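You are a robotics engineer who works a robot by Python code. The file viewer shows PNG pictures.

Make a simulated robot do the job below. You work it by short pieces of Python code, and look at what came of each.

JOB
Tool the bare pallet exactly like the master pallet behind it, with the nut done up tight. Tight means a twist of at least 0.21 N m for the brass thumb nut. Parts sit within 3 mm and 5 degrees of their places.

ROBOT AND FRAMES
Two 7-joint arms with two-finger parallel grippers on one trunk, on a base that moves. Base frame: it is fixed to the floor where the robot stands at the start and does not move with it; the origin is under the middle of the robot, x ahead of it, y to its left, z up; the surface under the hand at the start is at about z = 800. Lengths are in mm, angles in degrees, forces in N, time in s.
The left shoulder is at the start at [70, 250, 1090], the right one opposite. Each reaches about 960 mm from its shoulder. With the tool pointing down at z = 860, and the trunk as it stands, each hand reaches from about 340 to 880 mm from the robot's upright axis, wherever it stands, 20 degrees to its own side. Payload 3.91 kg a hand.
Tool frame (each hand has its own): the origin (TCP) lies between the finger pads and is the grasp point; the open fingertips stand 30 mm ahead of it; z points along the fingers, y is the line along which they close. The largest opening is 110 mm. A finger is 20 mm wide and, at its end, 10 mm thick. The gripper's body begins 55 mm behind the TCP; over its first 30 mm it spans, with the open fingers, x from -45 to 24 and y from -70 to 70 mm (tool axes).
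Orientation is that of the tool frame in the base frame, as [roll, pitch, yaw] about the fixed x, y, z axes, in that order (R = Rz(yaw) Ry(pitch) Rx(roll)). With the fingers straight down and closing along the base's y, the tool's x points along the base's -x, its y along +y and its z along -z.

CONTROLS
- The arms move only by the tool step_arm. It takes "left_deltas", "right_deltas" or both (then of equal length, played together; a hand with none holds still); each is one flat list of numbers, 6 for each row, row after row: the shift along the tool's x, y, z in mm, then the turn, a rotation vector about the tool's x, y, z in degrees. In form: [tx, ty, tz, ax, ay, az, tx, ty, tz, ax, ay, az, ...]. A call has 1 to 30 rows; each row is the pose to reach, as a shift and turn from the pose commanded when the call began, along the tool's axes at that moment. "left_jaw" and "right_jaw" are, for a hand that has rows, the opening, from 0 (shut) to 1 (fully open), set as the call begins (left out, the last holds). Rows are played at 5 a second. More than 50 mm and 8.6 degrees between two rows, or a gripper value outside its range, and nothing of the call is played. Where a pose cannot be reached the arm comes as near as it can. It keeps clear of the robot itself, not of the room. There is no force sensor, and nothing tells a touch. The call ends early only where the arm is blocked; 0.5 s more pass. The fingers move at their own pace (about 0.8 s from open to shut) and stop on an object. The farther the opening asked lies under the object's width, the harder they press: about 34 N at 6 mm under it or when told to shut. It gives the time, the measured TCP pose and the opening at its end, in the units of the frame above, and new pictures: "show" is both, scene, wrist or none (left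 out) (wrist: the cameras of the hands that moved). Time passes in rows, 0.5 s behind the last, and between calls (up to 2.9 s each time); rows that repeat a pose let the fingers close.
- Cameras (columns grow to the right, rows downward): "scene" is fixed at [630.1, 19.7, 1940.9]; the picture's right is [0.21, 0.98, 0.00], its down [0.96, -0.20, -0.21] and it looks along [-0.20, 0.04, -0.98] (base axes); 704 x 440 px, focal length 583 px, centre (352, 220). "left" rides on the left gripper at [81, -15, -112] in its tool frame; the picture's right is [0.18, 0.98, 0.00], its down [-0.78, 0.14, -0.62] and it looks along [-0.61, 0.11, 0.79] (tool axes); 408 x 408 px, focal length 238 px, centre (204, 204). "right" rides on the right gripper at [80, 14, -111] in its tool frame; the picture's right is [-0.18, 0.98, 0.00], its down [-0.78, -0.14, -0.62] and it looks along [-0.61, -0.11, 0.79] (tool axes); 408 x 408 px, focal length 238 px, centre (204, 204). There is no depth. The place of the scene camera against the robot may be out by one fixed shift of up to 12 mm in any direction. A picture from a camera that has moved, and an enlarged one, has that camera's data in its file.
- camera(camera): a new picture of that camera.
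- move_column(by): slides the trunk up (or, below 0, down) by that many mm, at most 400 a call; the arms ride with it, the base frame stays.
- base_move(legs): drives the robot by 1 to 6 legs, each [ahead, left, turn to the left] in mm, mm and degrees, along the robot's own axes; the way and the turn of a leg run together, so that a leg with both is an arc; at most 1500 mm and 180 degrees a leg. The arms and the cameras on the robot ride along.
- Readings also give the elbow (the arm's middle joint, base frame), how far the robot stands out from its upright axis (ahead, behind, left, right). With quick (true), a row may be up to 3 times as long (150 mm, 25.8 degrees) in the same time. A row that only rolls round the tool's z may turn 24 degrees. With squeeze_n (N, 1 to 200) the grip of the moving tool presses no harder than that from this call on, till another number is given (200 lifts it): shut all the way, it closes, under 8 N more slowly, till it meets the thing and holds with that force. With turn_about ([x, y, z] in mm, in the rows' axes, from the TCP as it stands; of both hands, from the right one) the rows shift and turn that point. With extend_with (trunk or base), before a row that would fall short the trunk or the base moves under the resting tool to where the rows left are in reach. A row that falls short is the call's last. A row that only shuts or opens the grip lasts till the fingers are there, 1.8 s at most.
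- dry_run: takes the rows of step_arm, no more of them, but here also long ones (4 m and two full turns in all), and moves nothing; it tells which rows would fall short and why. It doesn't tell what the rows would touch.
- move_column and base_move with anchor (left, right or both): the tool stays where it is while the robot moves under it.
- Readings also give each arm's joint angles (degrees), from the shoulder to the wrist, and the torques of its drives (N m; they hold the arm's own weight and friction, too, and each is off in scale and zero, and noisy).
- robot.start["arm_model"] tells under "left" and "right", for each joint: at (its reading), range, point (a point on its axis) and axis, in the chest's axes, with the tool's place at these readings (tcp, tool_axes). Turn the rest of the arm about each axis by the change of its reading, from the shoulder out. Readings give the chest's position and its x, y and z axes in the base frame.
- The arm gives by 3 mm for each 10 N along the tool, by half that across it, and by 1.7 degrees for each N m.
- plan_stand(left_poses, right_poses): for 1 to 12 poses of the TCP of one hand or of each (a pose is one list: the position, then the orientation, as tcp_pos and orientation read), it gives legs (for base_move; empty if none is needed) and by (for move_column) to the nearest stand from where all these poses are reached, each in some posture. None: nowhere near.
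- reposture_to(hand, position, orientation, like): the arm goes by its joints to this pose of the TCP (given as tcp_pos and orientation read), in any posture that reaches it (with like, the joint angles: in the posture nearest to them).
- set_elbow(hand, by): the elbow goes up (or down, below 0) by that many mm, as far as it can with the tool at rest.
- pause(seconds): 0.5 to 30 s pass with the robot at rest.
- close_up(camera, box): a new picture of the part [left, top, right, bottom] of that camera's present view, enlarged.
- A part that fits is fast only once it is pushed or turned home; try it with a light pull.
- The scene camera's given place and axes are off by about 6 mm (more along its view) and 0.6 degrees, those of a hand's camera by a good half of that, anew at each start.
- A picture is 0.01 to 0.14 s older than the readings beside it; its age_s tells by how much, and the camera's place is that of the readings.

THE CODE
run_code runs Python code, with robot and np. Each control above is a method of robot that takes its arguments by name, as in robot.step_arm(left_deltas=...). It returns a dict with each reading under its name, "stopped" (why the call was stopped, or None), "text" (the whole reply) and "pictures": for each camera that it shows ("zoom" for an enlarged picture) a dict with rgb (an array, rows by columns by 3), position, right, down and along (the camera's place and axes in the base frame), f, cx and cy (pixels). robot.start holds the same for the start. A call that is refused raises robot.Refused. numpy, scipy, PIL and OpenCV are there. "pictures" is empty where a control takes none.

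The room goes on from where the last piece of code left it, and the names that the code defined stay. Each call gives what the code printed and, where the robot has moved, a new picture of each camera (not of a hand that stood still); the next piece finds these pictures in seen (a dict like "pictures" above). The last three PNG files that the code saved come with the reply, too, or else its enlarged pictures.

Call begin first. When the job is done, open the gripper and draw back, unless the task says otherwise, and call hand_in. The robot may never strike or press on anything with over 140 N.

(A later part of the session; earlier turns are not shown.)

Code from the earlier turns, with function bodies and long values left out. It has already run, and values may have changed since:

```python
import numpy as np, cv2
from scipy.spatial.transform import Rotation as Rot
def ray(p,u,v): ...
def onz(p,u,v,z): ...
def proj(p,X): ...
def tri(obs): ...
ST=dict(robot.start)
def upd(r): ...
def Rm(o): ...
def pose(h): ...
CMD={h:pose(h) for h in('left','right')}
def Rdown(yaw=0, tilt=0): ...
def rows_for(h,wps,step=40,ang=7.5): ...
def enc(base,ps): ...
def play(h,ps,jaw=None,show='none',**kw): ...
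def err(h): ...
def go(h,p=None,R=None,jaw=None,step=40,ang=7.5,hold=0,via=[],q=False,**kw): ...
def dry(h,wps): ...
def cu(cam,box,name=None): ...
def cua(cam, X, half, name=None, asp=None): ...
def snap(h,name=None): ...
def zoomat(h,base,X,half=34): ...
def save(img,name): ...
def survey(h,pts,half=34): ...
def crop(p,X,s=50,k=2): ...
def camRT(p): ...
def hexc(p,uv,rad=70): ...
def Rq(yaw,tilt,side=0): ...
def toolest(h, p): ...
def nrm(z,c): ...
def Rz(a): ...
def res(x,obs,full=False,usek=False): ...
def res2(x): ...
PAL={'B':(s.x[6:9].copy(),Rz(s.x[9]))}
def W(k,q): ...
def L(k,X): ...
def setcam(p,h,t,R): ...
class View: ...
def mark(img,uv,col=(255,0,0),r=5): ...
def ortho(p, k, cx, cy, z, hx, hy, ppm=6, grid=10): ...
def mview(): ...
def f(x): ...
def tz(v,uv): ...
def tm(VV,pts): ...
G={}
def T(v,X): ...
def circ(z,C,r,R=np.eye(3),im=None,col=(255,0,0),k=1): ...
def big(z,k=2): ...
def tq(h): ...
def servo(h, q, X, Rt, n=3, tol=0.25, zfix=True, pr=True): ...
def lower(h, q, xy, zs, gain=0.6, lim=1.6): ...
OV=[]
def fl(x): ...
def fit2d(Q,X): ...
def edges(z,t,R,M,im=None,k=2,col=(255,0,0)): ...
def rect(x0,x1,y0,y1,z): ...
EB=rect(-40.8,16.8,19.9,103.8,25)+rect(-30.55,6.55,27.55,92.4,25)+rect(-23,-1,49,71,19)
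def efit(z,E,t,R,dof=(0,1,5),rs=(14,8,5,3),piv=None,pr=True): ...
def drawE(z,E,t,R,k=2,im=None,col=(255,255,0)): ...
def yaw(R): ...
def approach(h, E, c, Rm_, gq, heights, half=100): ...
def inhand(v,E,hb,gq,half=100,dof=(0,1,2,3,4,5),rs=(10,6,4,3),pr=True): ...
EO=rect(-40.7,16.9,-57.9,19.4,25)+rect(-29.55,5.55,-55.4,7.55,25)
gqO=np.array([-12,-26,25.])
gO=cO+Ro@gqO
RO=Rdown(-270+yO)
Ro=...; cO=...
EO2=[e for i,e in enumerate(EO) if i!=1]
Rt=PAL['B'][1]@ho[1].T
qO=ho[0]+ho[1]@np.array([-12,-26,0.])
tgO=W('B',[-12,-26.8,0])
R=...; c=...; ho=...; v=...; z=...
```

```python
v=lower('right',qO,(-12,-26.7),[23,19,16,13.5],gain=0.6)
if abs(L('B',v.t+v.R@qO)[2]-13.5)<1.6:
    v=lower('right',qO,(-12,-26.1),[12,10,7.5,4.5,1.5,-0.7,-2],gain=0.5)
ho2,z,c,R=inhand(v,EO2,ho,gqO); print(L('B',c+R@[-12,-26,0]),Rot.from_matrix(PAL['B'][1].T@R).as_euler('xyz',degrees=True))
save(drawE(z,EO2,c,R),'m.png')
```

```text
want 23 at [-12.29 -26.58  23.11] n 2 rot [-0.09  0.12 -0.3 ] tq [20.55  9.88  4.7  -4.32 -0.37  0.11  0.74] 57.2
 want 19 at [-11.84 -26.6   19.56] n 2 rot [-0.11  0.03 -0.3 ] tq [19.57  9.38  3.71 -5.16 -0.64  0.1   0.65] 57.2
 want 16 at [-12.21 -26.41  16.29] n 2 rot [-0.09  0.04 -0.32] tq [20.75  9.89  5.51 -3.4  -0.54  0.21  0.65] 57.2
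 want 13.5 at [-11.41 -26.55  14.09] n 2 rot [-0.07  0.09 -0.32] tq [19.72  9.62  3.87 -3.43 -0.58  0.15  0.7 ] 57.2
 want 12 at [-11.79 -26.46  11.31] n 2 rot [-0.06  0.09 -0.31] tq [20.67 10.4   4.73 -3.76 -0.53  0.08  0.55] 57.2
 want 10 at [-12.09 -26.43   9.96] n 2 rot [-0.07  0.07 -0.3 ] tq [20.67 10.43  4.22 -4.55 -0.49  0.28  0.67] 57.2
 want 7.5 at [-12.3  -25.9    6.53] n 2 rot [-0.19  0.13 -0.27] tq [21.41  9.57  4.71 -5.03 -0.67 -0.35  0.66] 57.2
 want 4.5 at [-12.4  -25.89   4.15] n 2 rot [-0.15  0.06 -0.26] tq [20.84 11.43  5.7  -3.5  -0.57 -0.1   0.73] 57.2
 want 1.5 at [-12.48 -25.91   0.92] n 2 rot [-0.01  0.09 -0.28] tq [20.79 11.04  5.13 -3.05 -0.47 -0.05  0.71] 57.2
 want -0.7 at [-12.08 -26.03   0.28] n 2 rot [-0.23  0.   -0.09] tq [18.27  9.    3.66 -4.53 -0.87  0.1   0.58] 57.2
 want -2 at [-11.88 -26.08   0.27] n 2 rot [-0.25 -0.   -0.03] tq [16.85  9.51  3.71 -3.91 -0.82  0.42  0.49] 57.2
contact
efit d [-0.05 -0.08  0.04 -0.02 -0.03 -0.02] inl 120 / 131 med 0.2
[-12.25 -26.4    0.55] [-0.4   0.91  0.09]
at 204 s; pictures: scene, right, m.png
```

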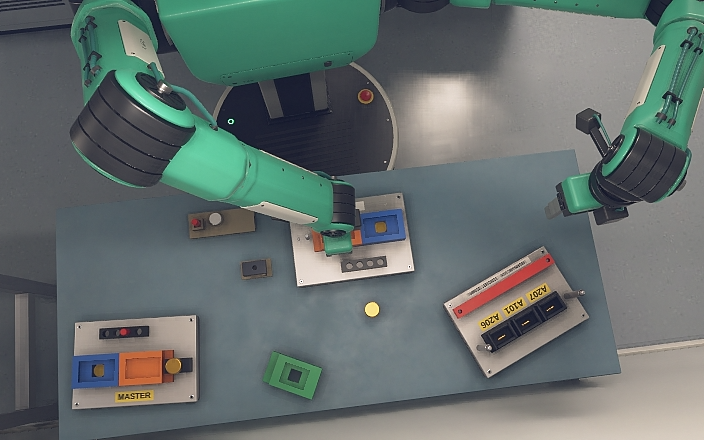

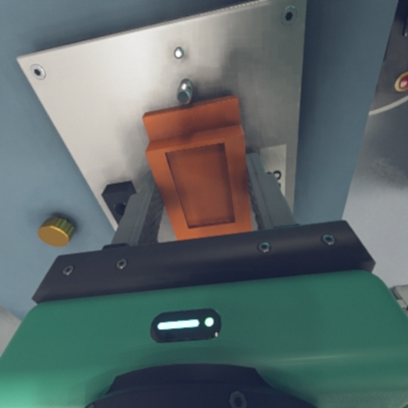

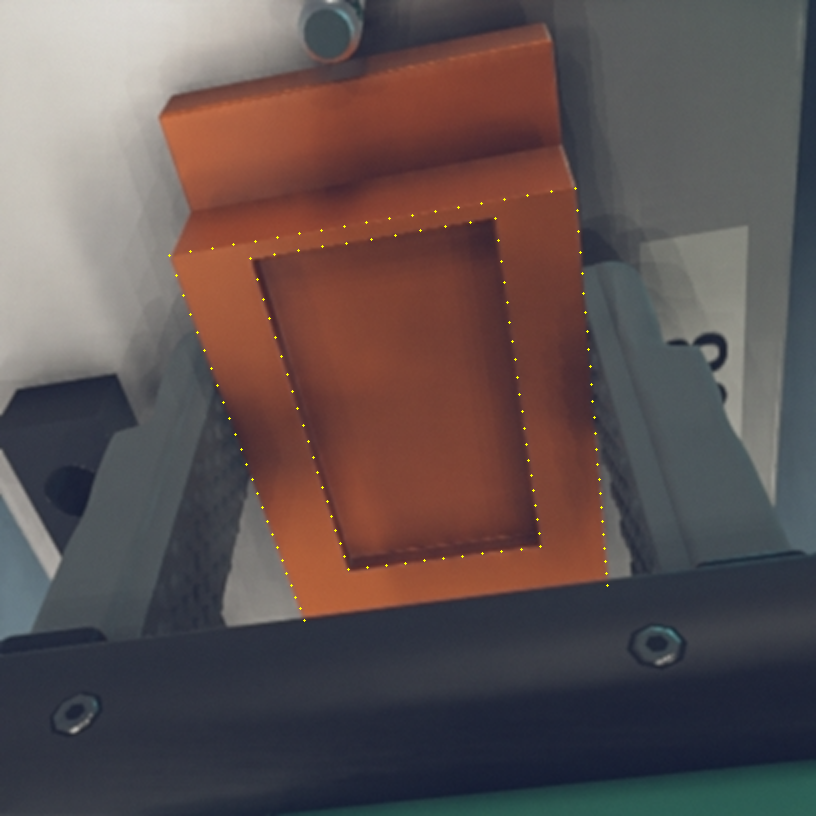

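```python
go('right',CMD['right'][0]+[0,0,1.5],q=True)
go('right',jaw=72/110,hold=3,q=True)
go('right',CMD['right'][0]+[0,0,30],step=10,q=True)
go('right',CMD['right'][0]+[0,0,50],hold=2)
v=View('right','B'); z=v.zoom(W('B',[-12,-10,20]),90)
c,R=efit(z,EO,*PAL['B'],dof=(0,1,2,5),rs=(6,4,3)); save(drawE(z,EO+EB,*PAL['B']),'m2.png')
EC=rect(-24.8,0.8,-106.7,-61.2,19)
a=np.linspace(0,2*np.pi,9); 
cC,yC,loc=fit2d([[0.8,-61.2,19],[-24.8,-61.2,19],[0.8,-106.7,19],[-24.8,-106.7,19]],[G[k] for k in('cpp','cmp','cpm','cmm')]); Rc=Rz(yC); print(loc,(G['hole']-cC)@Rc)
gqC=np.array([-12,-86,19.]); gC=cC+Rc@gqC; RC=Rdown(-90+yC)
go('right',[440,-30,960],Rdown(-180),ang=8,q=True)
go('right',gC+[0,0,110],RC,ang=8,jaw=44/110,q=True)
go('right',gC+[0,0,65],RC,step=20,hold=2)
v=View('right'); z=v.zoom(gC,50)
cC,Rc=efit(z,EC,cC,Rc,dof=(0,1,5)); print(T(v,cC+Rc@gqC),yaw(Rc),ST['right_joint angles'])
save(circ(z,cC+Rc@[-12,-83,19],4.7,im=drawE(z,EC,cC,Rc),k=2),'m.png')
```

```text
right at [421.9  32.5 938. ] err [ 0.   -0.38  1.58] [ 0.26  0.08 -0.02] open 72.2 t 207.5
lock 4 d [ 0.39 -0.57 -0.22  0.01 -0.03  0.02] res 0.21980777894404468 tcp-cmd [ 0.72 -0.85  0.95]
efit d [ 0.17 -0.26  0.71  0.26] inl 150 / 150 med 0.18
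[[   0.73  -61.21   18.99]
 [ -24.77  -61.14   19.01]
 [   0.91 -106.77   18.98]
 [ -24.86 -106.67   19.03]] [-11.94 -82.92  18.94]
right at [ 454.7 -141.8  886.3] err [-0.08 -2.99 -1.22] [-0.01 -0.1  -0.12] open 44.5 t 214.0
efit d [-0.62  0.97 -0.03] inl 43 / 46 med 0.27
[ 3.27 -1.69 64.26] -4.702613309412092 [115.4, 35.3, -123.9, 124.0, -82.4, 63.7, -4.5]
at 214 s; pictures: scene, right, m2.png, m.png
```

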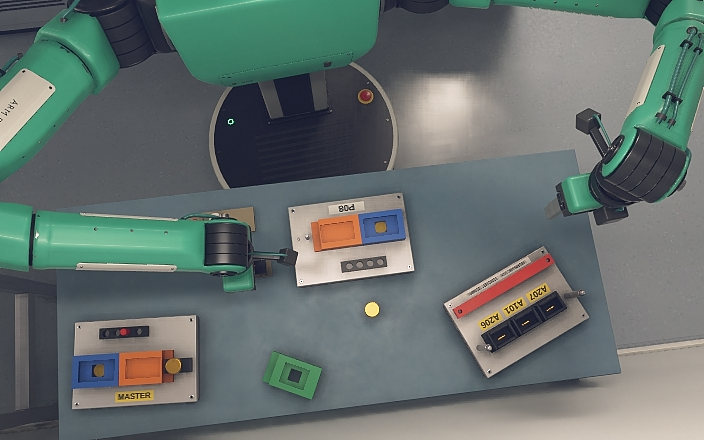

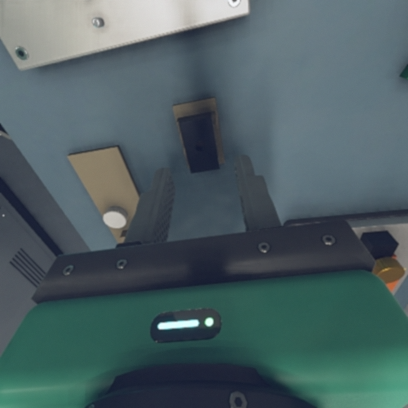

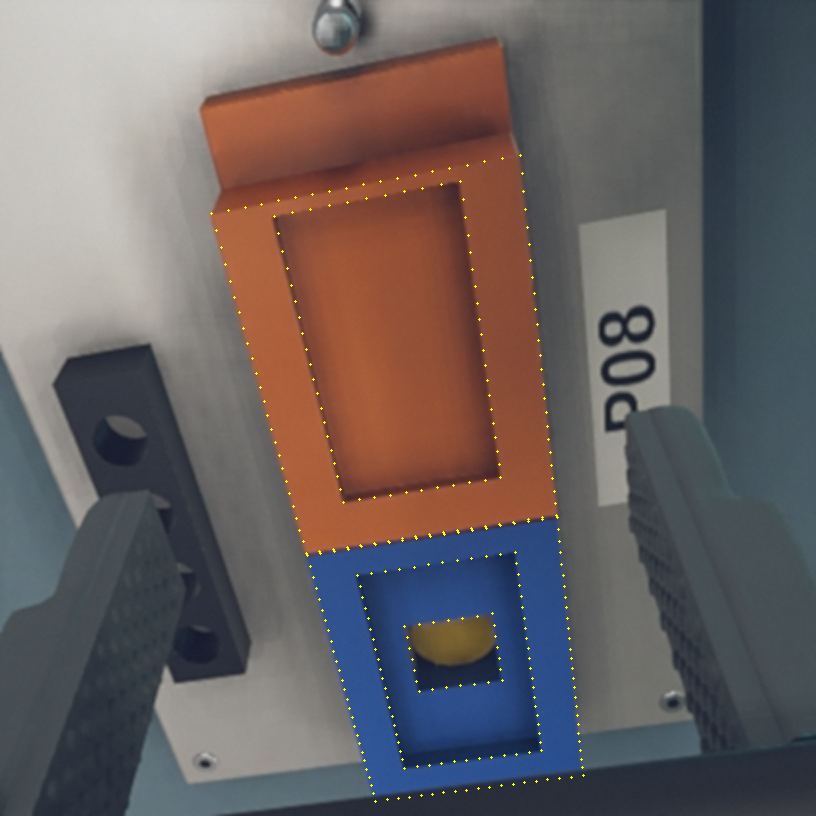

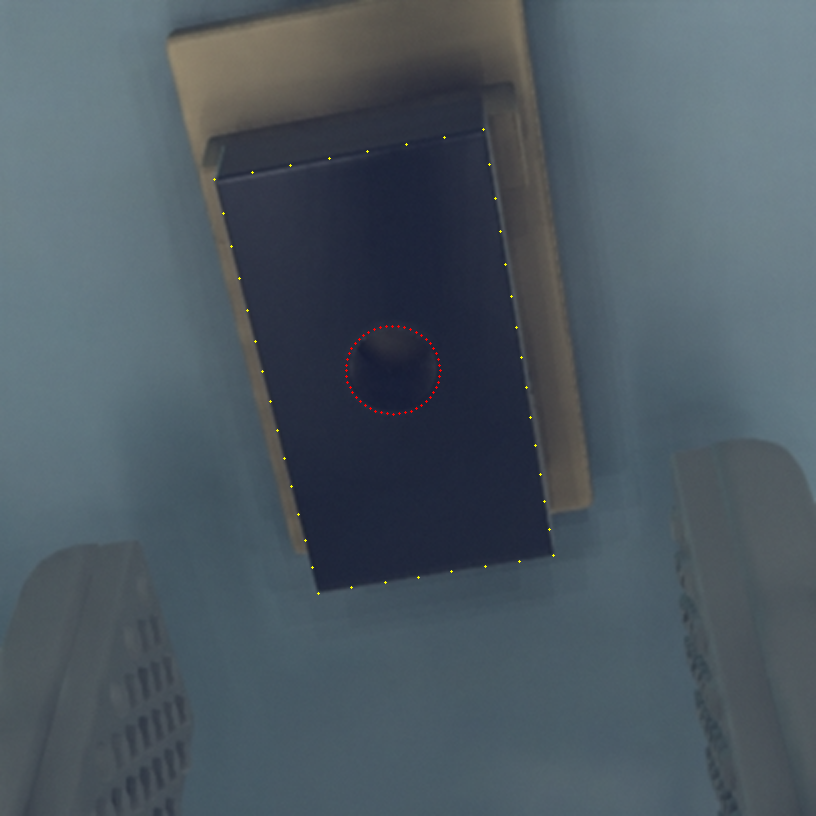

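```python
cC,Rc,v,z,ok=approach('right',EC,cC,Rc,gqC,[48,36,26,17],half=60)
print(cC)
save(circ(z,cC+Rc@[-12,-83,19],4.7,im=drawE(z,EC,cC,Rc),k=2),'m.png')
```

```text
efit d [ 0.42 -0.43  0.29  0.01] inl 43 / 43 med 0.22
48 [ 0.54  0.07 47.08] yaw -4.689784997856635 err [ 1.23 -2.4  -1.36]
efit d [ 0.09  0.93  0.45 -0.03] inl 43 / 44 med 0.2
36 [-0.29  0.   37.38] yaw -4.718992714458511 err [ 0.33 -1.32  0.03]
efit d [ 0.47 -0.64 -0.13  0.07] inl 39 / 44 med 0.24
26 [-1.13 -0.19 26.11] yaw -4.645420992823656 err [ 1.63 -0.88  0.6 ]
efit d [-0.55  0.19  0.19  0.  ] inl 39 / 46 med 0.21
17 [ 0.88  0.04 16.17] yaw -4.642292173523454 err [ 1.15 -1.38  0.61]
[473.59 -53.04 804.31]
at 217 s; pictures: scene, right, m.png
```

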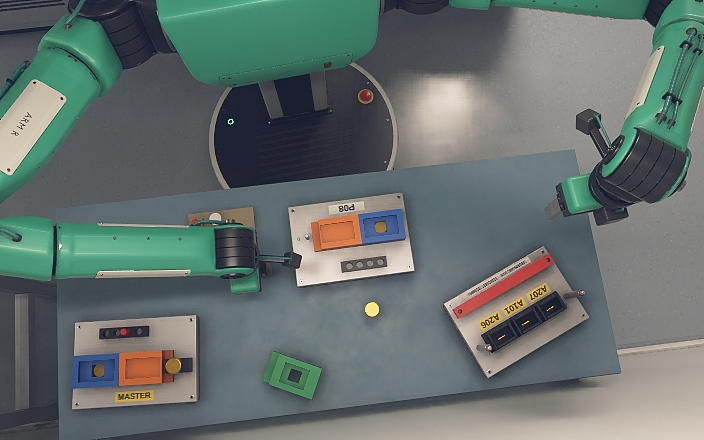

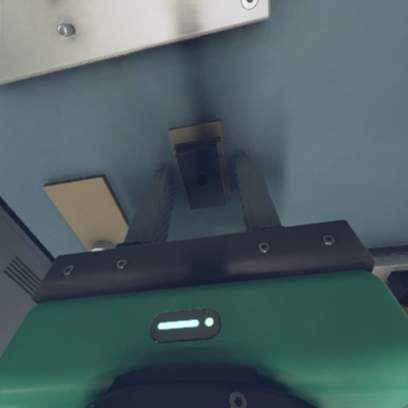

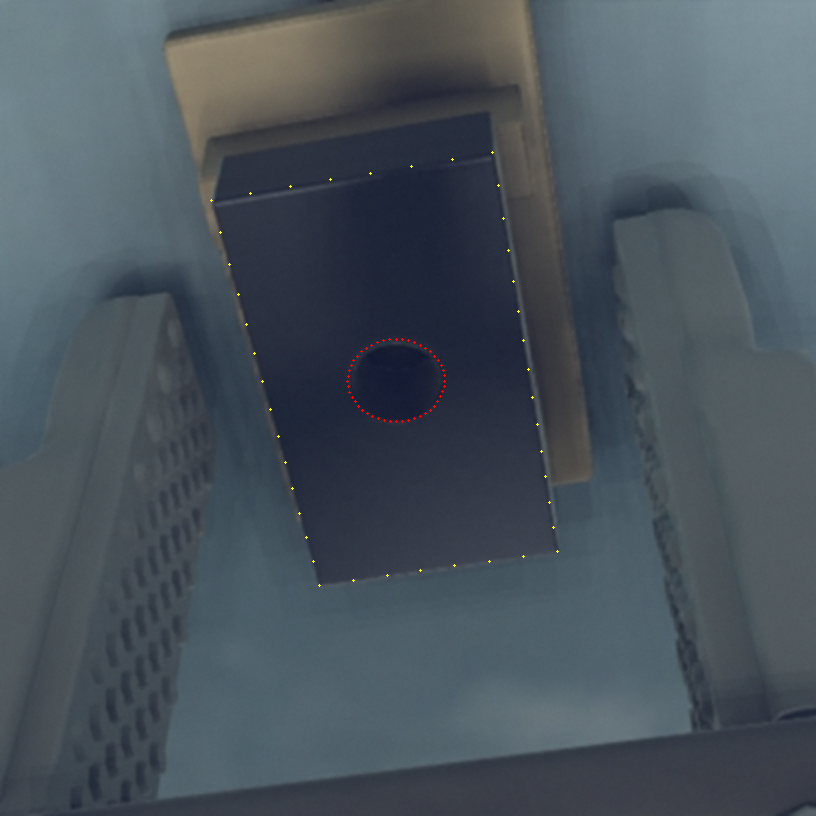

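```python
hc=(T(v,cC),v.R.T@Rc)
go('right',jaw=0,hold=5,squeeze_n=30)
go('right',CMD['right'][0]+[0,0,15],step=8,q=True)
go('right',CMD['right'][0]+[0,0,65],step=25,hold=2)
v=View('right'); hc,z,c,R=inhand(v,EC,hc,gqC,half=50,dof=(0,1,2,5),rs=(8,4,3)); print(hc[0]+hc[1]@[-12,-83,19],Rot.from_matrix(R).as_euler('xyz',degrees=True))
z2=v.zoom(c+R@[-12,-83,19],34)
def bright(z,g=2.0): 
    q=dict(z); q['rgb']=np.clip(z['rgb'].astype(float)*g,0,255).astype(np.uint8); return q
save(np.hstack([drawE(bright(z),EC,c,R),circ(z2,c+R@[-12,-83,19],4.7,im=big(bright(z2,2.5)),k=2)]),'m.png')
```

```text
right at [ 455.1 -137.8  840.6] err [ 1.55 -0.98  0.91] [ 0.1  -0.01  0.08] open 25.9 t 219.8
right at [ 454.5 -138.8  918.7] err [ 0.95 -1.98 -0.99] [ 0.1  -0.01  0.08] open 25.9 t 221.8
efit d [ 0.11 -0.91 -0.07 -0.36] inl 31 / 46 med 0.21
[ 2.97  0.15 16.24] [ 0.12  0.06 -4.94]
at 222 s; pictures: scene, right, m.png
```

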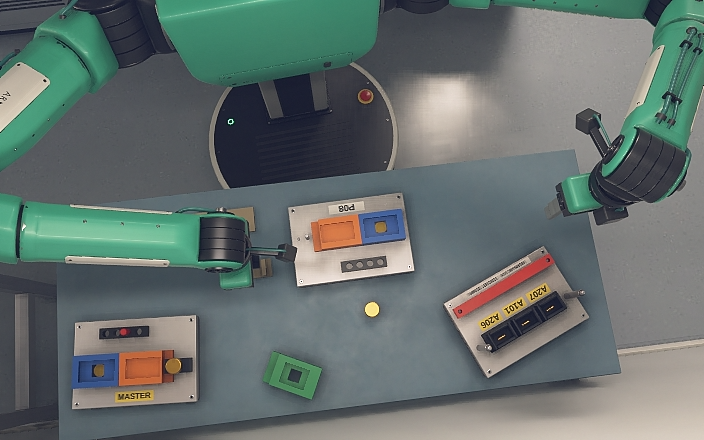

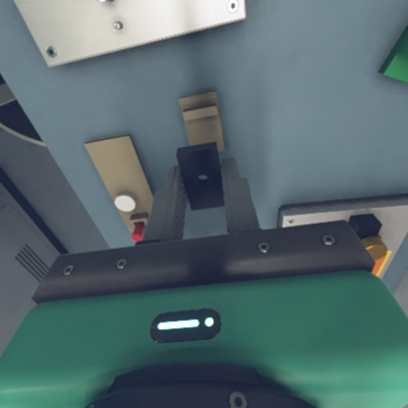

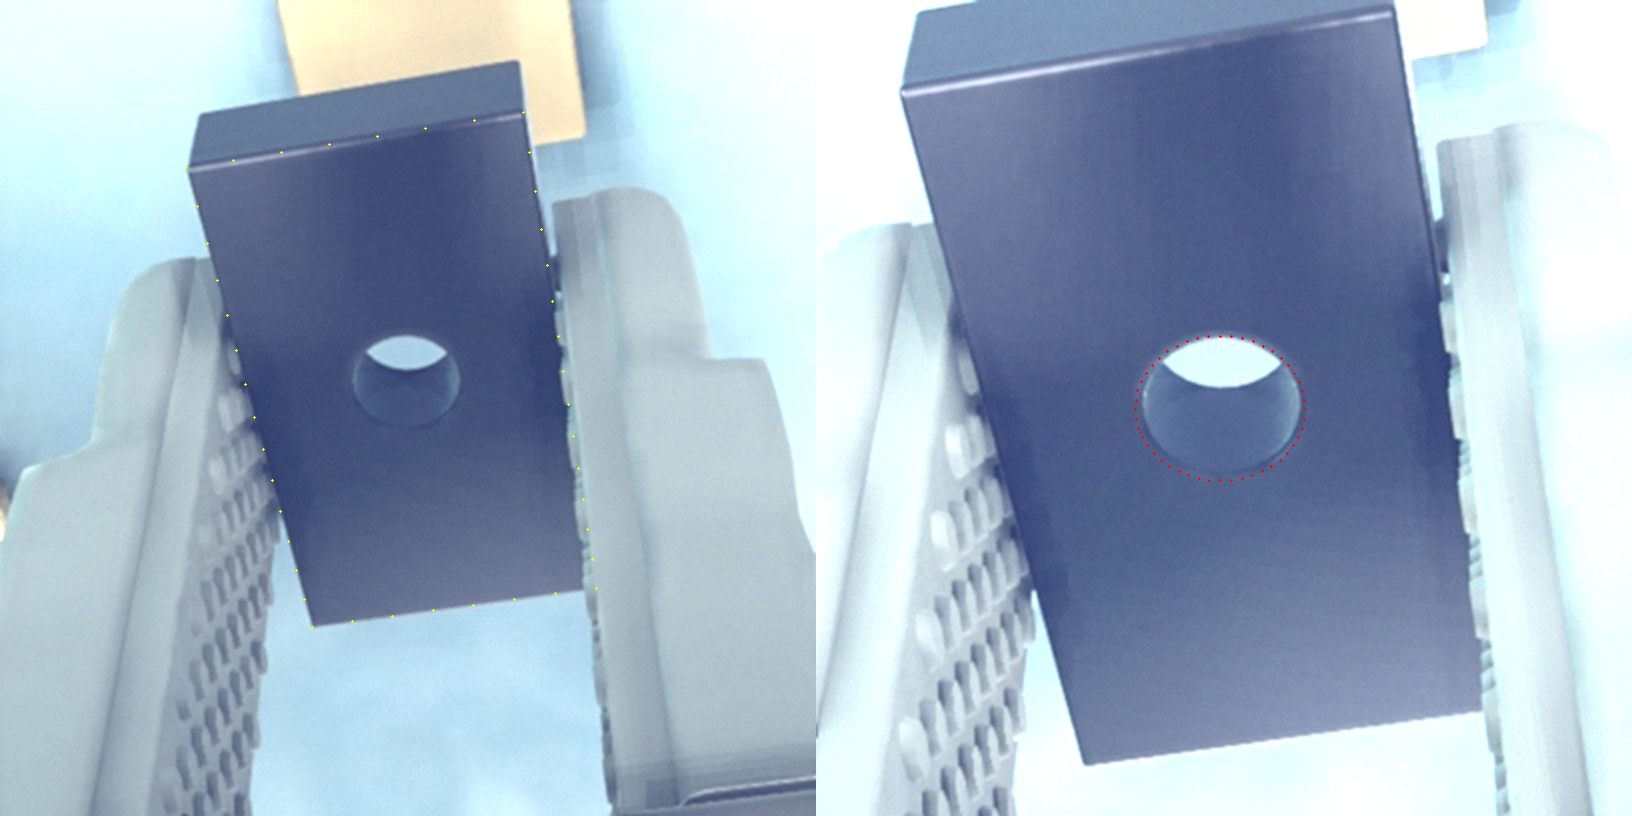

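```python
Rh=Rot.from_euler('z',0.3,degrees=True).as_matrix()
hcR=hc[1]@Rh
Rt=PAL['B'][1]@hcR.T
qC=hc[0]+hc[1]@np.array([-12,-83,19.])+[0.25,0,19]; tgC=W('B',[-12,-83,0]); print(qC)
go('right',tgC+[0,0,62]-Rt@qC,Rt,step=30,hold=2)
v=View('right','B')
z=v.zoom(W('B',[-12,-88,20]),34); im=circ(z,W('B',[-12,-83,25]),3,im=big(z),k=2); im=circ(z,W('B',[-12,-83,9]),3.8,im=im,k=2); save(im,'m2.png')
if len(v.ob)>=2:
    go('right',CMD['right'][0]+(tgC+[0,0,24]-v.t-v.R@qC),Rt,step=12,hold=2)
    v=servo('right',qC,tgC+[0,0,21],Rt,n=3)
    z2=v.zoom(v.t+v.R@(qC-[0,0,19]),34)
    save(circ(z2,W('B',[-12,-83,25]),3,im=big(bright(z2,1.6)),k=2),'m.png')
```

```text
[ 3.22  0.15 35.24]
right at [419.9 -31.1 920. ] err [ 2.11 -3.09  0.8 ] [-0.03  0.29 -0.01] open 25.9 t 223.2
lock 2 d [-0.76  0.69  0.13  0.01  0.02  0.02] res 0.10727803713095341 tcp-cmd [ 1.49 -2.25  1.21]
right at [417.  -28.5 879.3] err [ 0.54 -2.77 -0.7 ] [-0.03  0.29 -0.01] open 25.9 t 224.5
 servo n 2 at [-13.06 -82.66  22.02] e [ 1.04 -0.41 -1.02] er [-0.   -0.23 -0.08]
 servo n 2 at [-11.03 -82.48  21.06] e [-1.01 -0.45 -0.06] er [ 0.02 -0.25 -0.06]
 servo n 2 at [-12.66 -83.36  21.14] e [ 0.68  0.32 -0.14] er [ 0.01 -0.23 -0.07]
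 servo n 2 at [-11.14 -82.23  21.08] e [-0.91 -0.71 -0.08] er [ 0.08 -0.24 -0.07]
at 227 s; pictures: scene, right, m2.png, m.png
```

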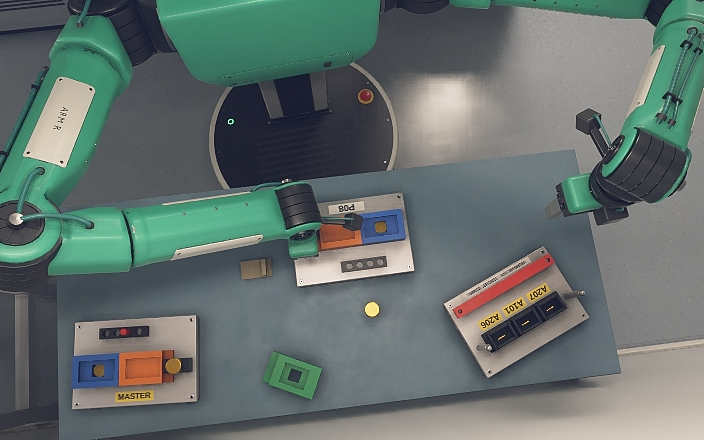

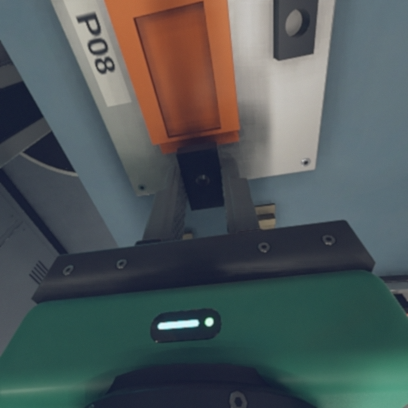

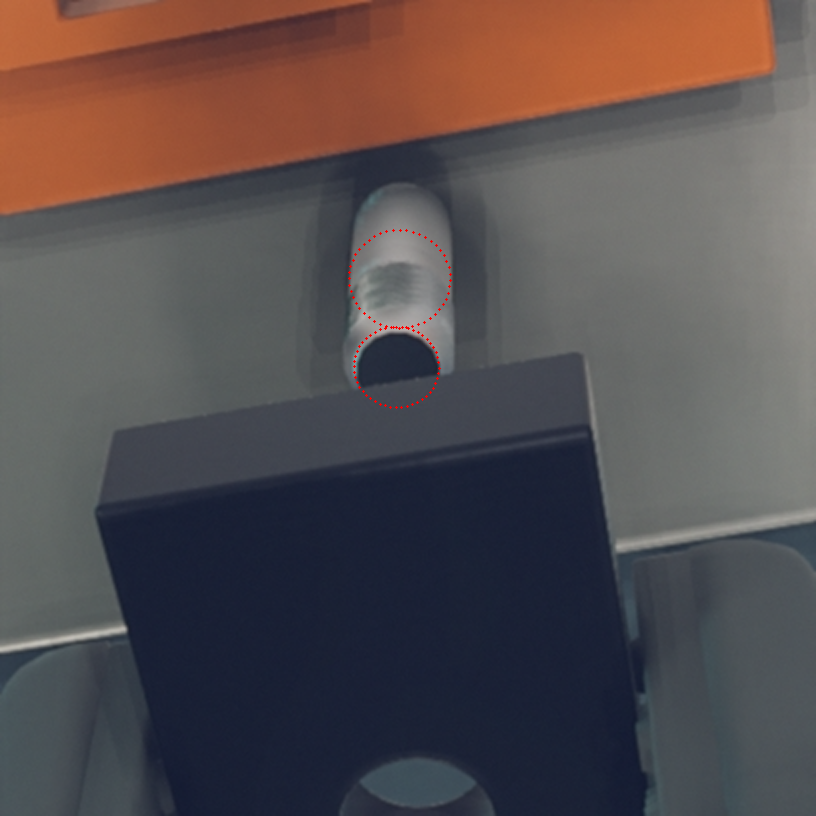

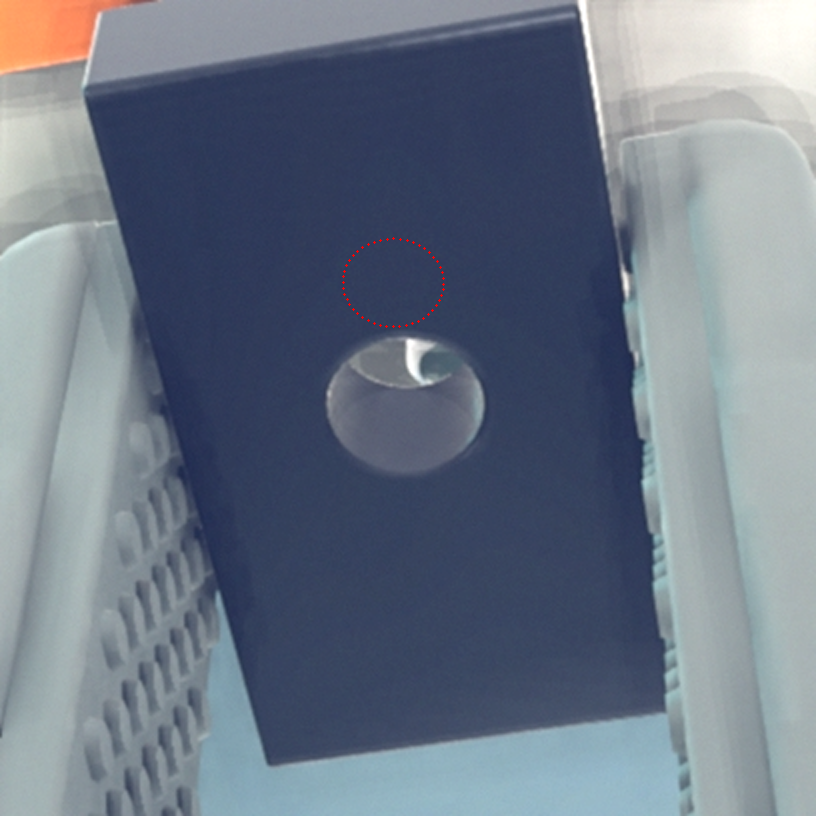

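```python
v=lower('right',qC,(-12,-83.1),[19.5,18,16.5,15,13,10,7.5,5.5,3,0.5,-1.5],gain=0.4)
hc2,z,c,R=inhand(v,EC,hc,gqC,half=50,dof=(0,1,2,5),rs=(8,4,3)); print(L('B',c+R@[-12,-83,0]),Rot.from_matrix(PAL['B'][1].T@R).as_euler('xyz',degrees=True))
save(drawE(bright(z,1.5),EC,*PAL['B']),'m.png')
```

```text
want 19.5 at [-11.71 -83.25  19.95] n 2 rot [-0.05  0.21  0.24] tq [22.01  3.13  9.24 -2.08 -0.59  0.07  0.65] 25.9
 want 18 at [-12.05 -83.05  18.36] n 2 rot [-0.02  0.26  0.22] tq [22.3   4.22  8.36 -1.39 -0.55  0.09  0.64] 25.9
 want 16.5 at [-11.42 -83.04  16.72] n 2 rot [-0.03  0.27  0.23] tq [22.1   3.59  9.39 -1.42 -0.74 -0.03  0.82] 25.9
 want 15 at [-11.68 -83.04  15.62] n 2 rot [-0.04  0.24  0.24] tq [21.93  4.72  8.35 -2.13 -0.42  0.1   0.69] 25.9
 want 13 at [-12.48 -82.86  13.37] n 2 rot [-0.03  0.18  0.21] tq [22.87  3.78  9.04 -1.01 -0.23  0.05  0.45] 25.9
 want 10 at [-11.81 -82.89  10.22] n 2 rot [0.   0.25 0.23] tq [22.91  5.43  9.3  -1.62 -0.67  0.16  0.66] 25.9
 want 7.5 at [-11.93 -82.77   8.25] n 2 rot [-0.05  0.28  0.19] tq [22.82  3.45  8.83 -2.2  -0.49  0.3   0.56] 25.9
 want 5.5 at [-12.34 -82.96   7.  ] n 2 rot [0.11 0.14 0.26] tq [22.15  4.95  7.12 -1.15 -0.26  0.53  0.62] 25.9
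 want 3 at [-12.33 -82.94   3.93] n 2 rot [-0.02  0.19  0.22] tq [22.16  3.5   7.44 -1.18 -0.35  0.18  0.73] 25.9
 want 0.5 at [-12.33 -82.95   2.16] n 2 rot [0.11 0.15 0.25] tq [22.52  3.75  8.36 -0.24 -0.04  0.6   0.68] 25.9
contact
efit d [0.12 0.57 0.61 0.09] inl 35 / 46 med 0.34
[-12.24 -82.62   2.77] [ 0.09  0.16 -0.13]
at 234 s; pictures: scene, right, m.png
```

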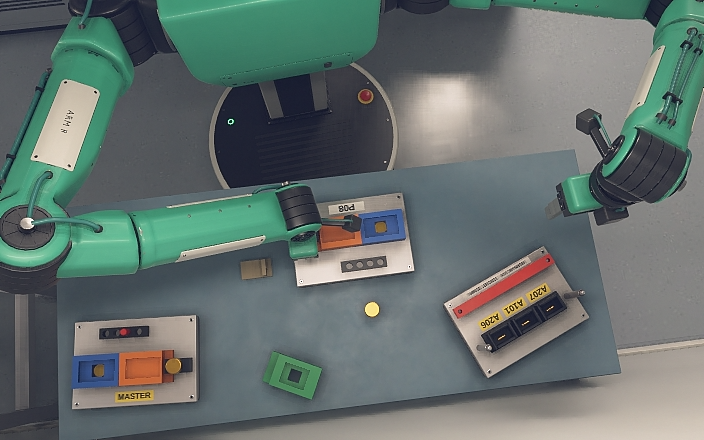

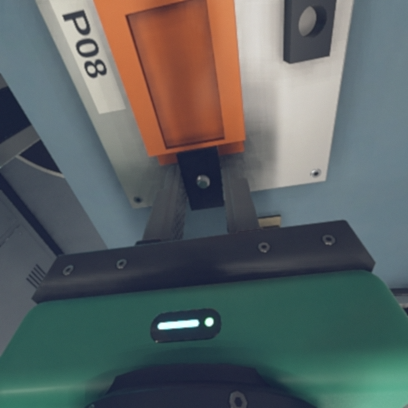

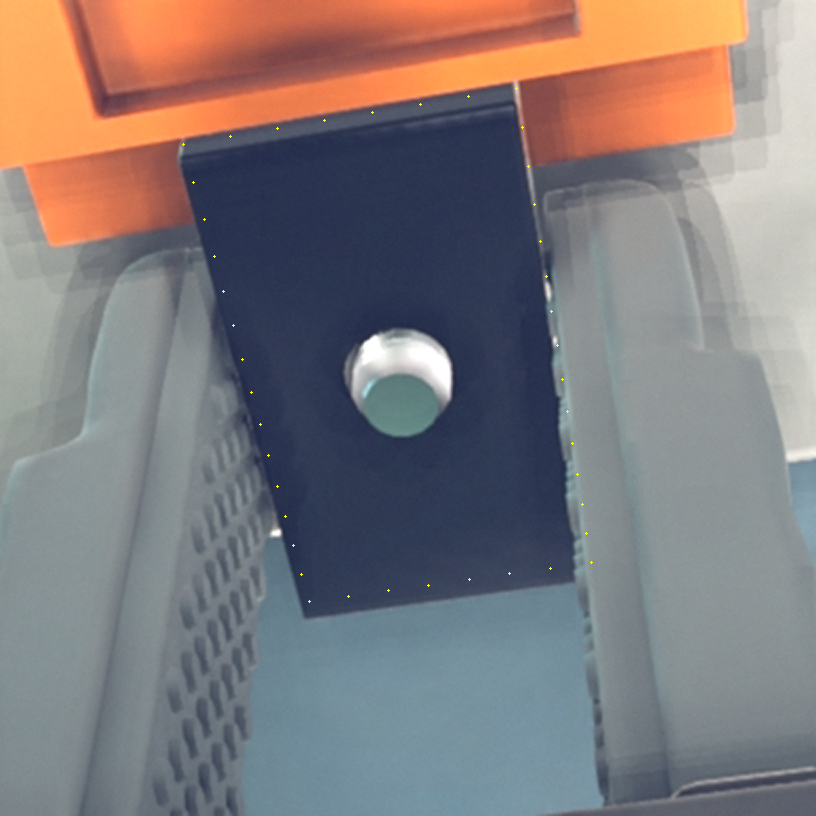

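```python
v=lower('right',qC,(-12.2,-83),[0.3,-1.2,-2.7],gain=0.4,lim=2.0)
hc2,z,c,R=inhand(v,EC,hc,gqC,half=50,dof=(0,1,2,5),rs=(8,4,3)); print(L('B',c+R@[-12,-83,0]),Rot.from_matrix(PAL['B'][1].T@R).as_euler('xyz',degrees=True))
save(drawE(bright(z,1.5),EC,*PAL['B']),'m.png')
```

```text
want 0.3 at [-12.3  -82.94   0.33] n 2 rot [0.08 0.15 0.21] tq [21.58  3.66  8.03 -1.71 -0.32  0.11  0.63] 25.9
 want -1.2 at [-12.3  -82.93   0.32] n 2 rot [0.08 0.14 0.2 ] tq [19.83  3.3   6.84 -1.12 -0.33  0.13  0.7 ] 25.9
 want -2.7 at [-12.28 -82.92   0.31] n 2 rot [0.07 0.17 0.21] tq [20.42  3.87  6.96 -2.08 -0.83 -0.15  0.6 ] 25.9
contact
efit d [-0.16  1.27  1.43 -1.35] inl 24 / 46 med 0.7
[-12.44 -81.88   1.74] [ 0.06  0.17 -1.61]
at 236 s; pictures: scene, m.png
```

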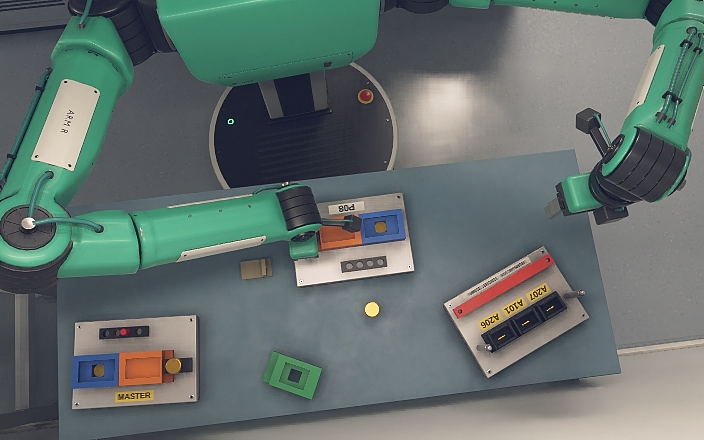

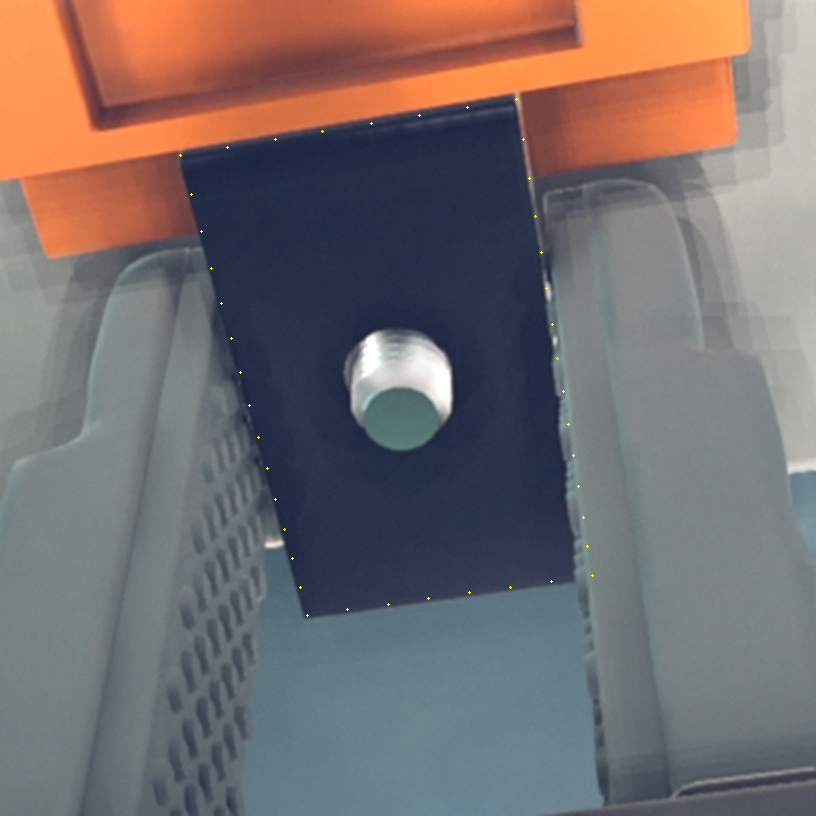

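```python
go('right',CMD['right'][0]+[0,0,2.5],q=True)
go('right',jaw=38/110,hold=3,q=True)
go('right',CMD['right'][0]+[0,0,30],step=10,q=True)
go('right',CMD['right'][0]+[0,0,50],hold=2)
v=View('right','B'); z=v.zoom(W('B',[-12,-83,19]),40); save(drawE(bright(z,1.5),EC+EO,*PAL['B']),'m2.png')
N0=G['nut'].copy()
Rn=Rdown(-90,40)
go('right',[577,140,880],Rn,via=[([520,60,960],Rdown(-90,10))],jaw=0.7,hold=3,ang=8)
v=View('right'); z=v.zoom(N0-[0,0,8],34); im=circ(z,N0,14,im=big(z),k=2); im=circ(z,N0-[0,0,12],14,im=im,k=2,col=(0,255,0)); im=circ(z,N0-[0,0,17],8,im=im,k=2,col=(0,255,255)); save(im,'m.png')
```

```text
right at [416.4 -27.5 936. ] err [-0.34 -0.45  0.03] [-0.05 -0.01 -0.04] open 37.8 t 239.3
lock 2 d [ 0.32  0.09 -0.11  0.   -0.01 -0.  ] res 0.02759227879172954 tcp-cmd [ 0.1  -0.33 -0.04]
right at [577.9 138.5 882.6] err [ 0.9 -1.5  2.6] [0.1  0.08 0.14] open 76.7 t 242.1
at 242 s; pictures: scene, right, m2.png, m.png
```

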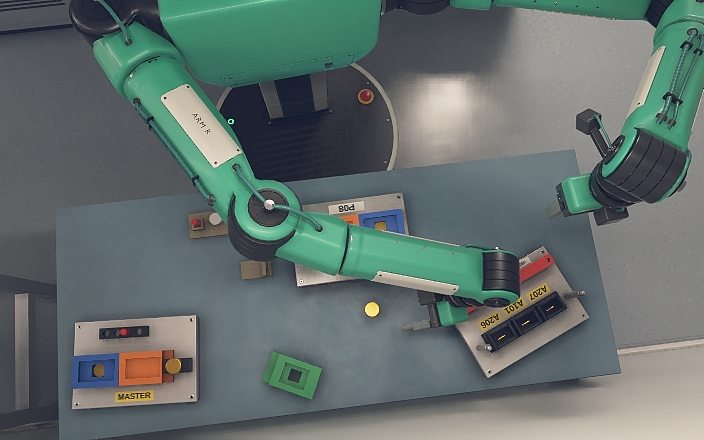

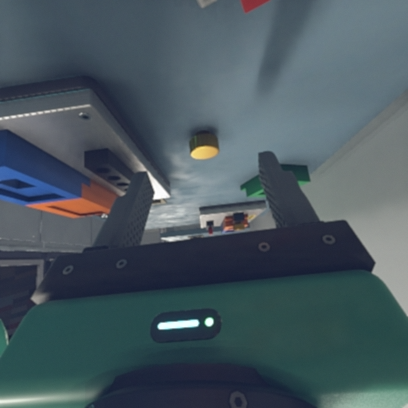

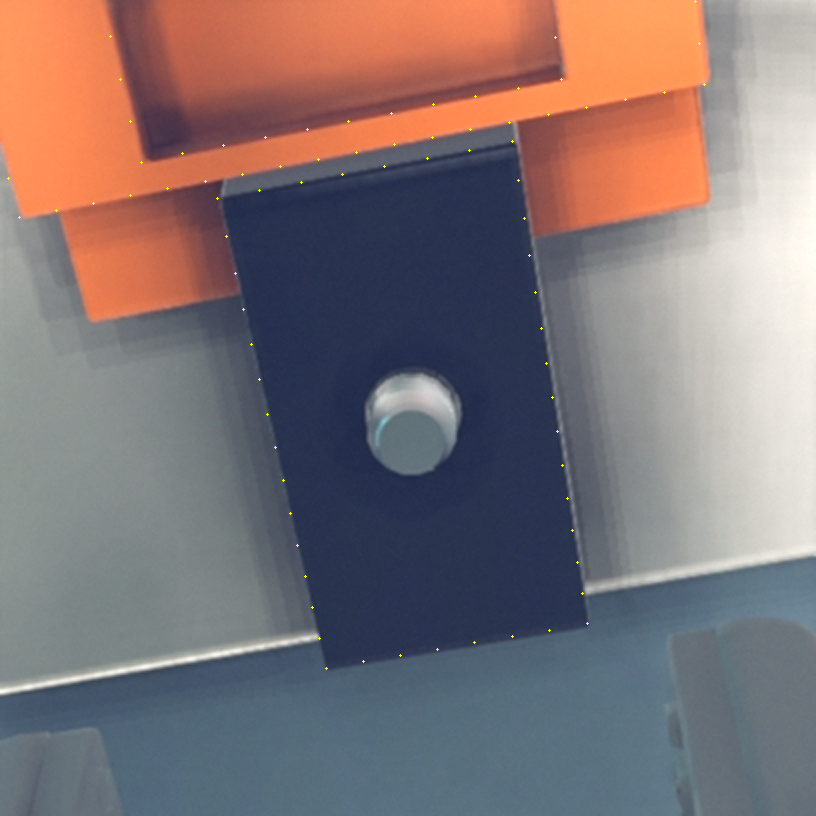

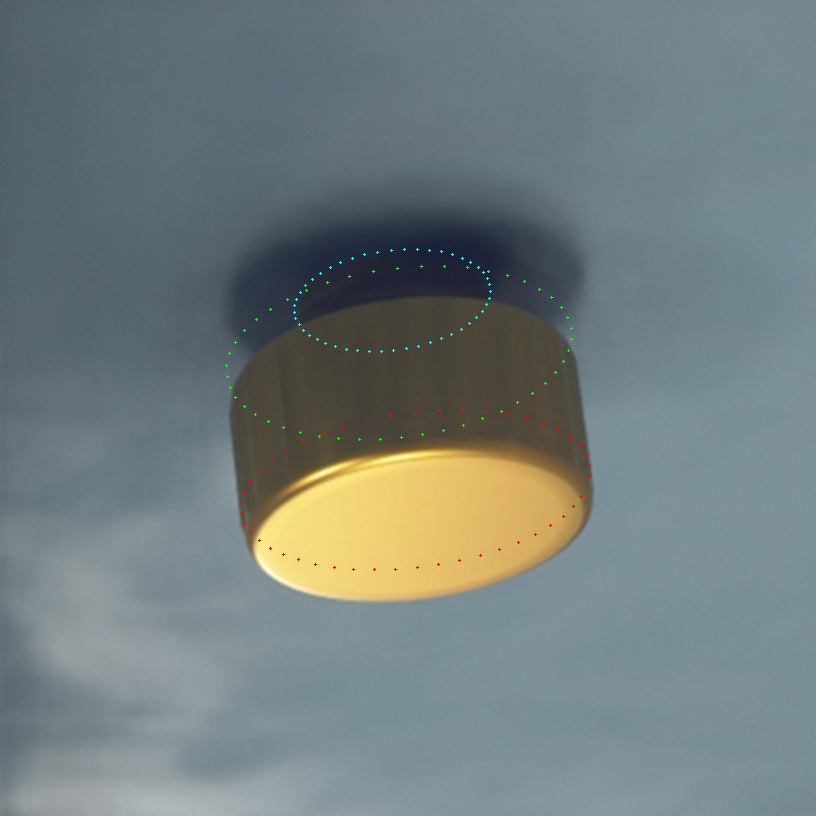

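```python
X,e=tri([(z,419/2,523/2),(OV[0].c(OV[0].z['nut']),216.5,211.5),(OV[1].c(OV[1].z['nut']),193.5,232.5)]); print(X,e); N0=X
RN=Rdown(30)
go('right',[540,80,970],Rdown(-90,5),ang=8,q=True)
go('right',N0+[0,0,130],RN,ang=8,jaw=46/110,q=True)
go('right',N0+[0,0,65],RN,step=20,hold=2)
print(ST['right_joint angles'])
def ECirc(r,zz,n=24):
    a=np.linspace(0,2*np.pi,n+1); P=np.c_[r*np.cos(a),r*np.sin(a),0*a+zz]; return [(P[i],P[i+1]) for i in range(n)]
v=View('right'); z=v.zoom(N0,34); print(T(v,N0))
im=circ(z,N0,14,im=big(z),k=2); im=circ(z,N0-[0,0,12],14,im=im,k=2,col=(0,255,0)); save(im,'m.png')
```

```text
[577.49  69.9  819.52] [array([ 1.1, -3. ]), array([-0.6,  3.5]), array([-1.9,  3.2])]
right at [578.8  69.1 885. ] err [ 1.31 -0.8   0.48] [ 0.01 -0.22 -0.1 ] open 45.9 t 248.6
[89.6, 8.3, -94.1, 84.8, -90.5, 85.6, -133.3]
[ 0.57  1.81 65.14]
at 249 s; pictures: scene, right, m.png
```

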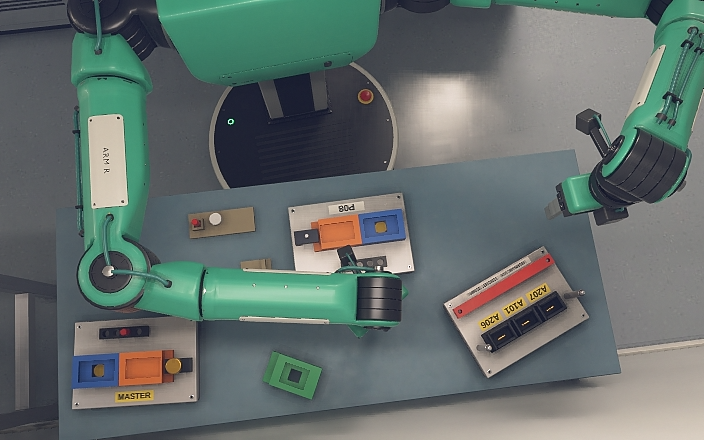

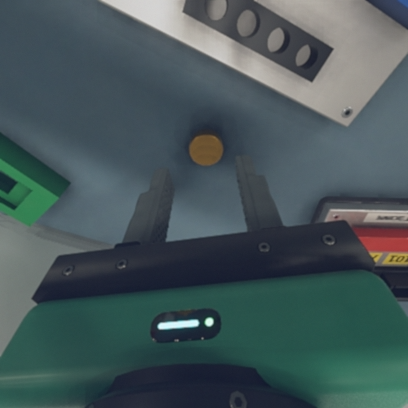

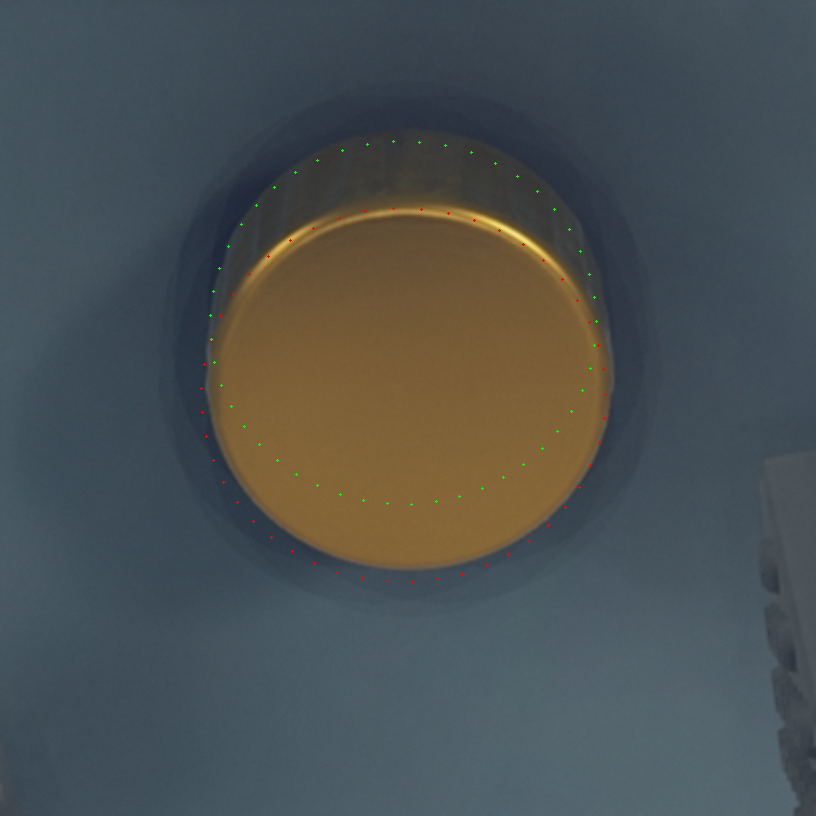

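```python
def nutfit(v,C,half=34,dof=(0,1)):
    # silhouette: far half of the top rim, near half of the head's lower rim
    z=v.zoom(C,half); cam=v.p['position']; d=C-cam; d[2]=0; d/=np.linalg.norm(d)
    E=[e for e in ECirc(13.7,-0.3,16) if (e[0]+e[1])@d/2>4]+[e for e in ECirc(14,-12,16) if (e[0]+e[1])@d/2<-6]
    c,R=efit(z,E,C,np.eye(3),dof=dof,rs=(16,8,5),piv=np.zeros(3)); return c,z,E
ok=True
N0,z,E=nutfit(v,N0)
for d in (48,36,27,20):
    q=T(v,N0); mv=v.R@(q-[0,0,d]); mv[:2]*=0.6
    go('right',CMD['right'][0]+mv,step=10,hold=2,q=True)
    v=View('right'); c,z,E=nutfit(v,N0); print(d,T(v,c),c,err('right')[0])
    if np.linalg.norm(c-N0)>3: print('STOP'); break
    N0=c
save(drawE(z,E,N0,np.eye(3)),'m.png')
```

```text
efit d [-1.03  0.06] inl 15 / 60 med 2.18
efit d [ 0.3  -0.91] inl 13 / 60 med 1.46
48 [ 0.82  1.3  47.65] [576.77  69.05 819.52] [ 1.42 -1.8  -0.17]
efit d [0.16 0.36] inl 18 / 60 med 2.26
36 [ 0.52 -0.37 36.25] [576.93  69.41 819.52] [ 1.5  -1.43  0.48]
efit d [-0.53  0.3 ] inl 12 / 60 med 1.76
27 [ 0.15  0.45 26.36] [576.39  69.71 819.52] [ 1.03 -1.38 -0.57]
efit d [ 0.29 -0.21] inl 18 / 60 med 2.64
20 [-0.03 -0.97 20.69] [576.69  69.5  819.52] [ 1.32 -0.77  0.19]
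at 252 s; pictures: scene, right, m.png
```

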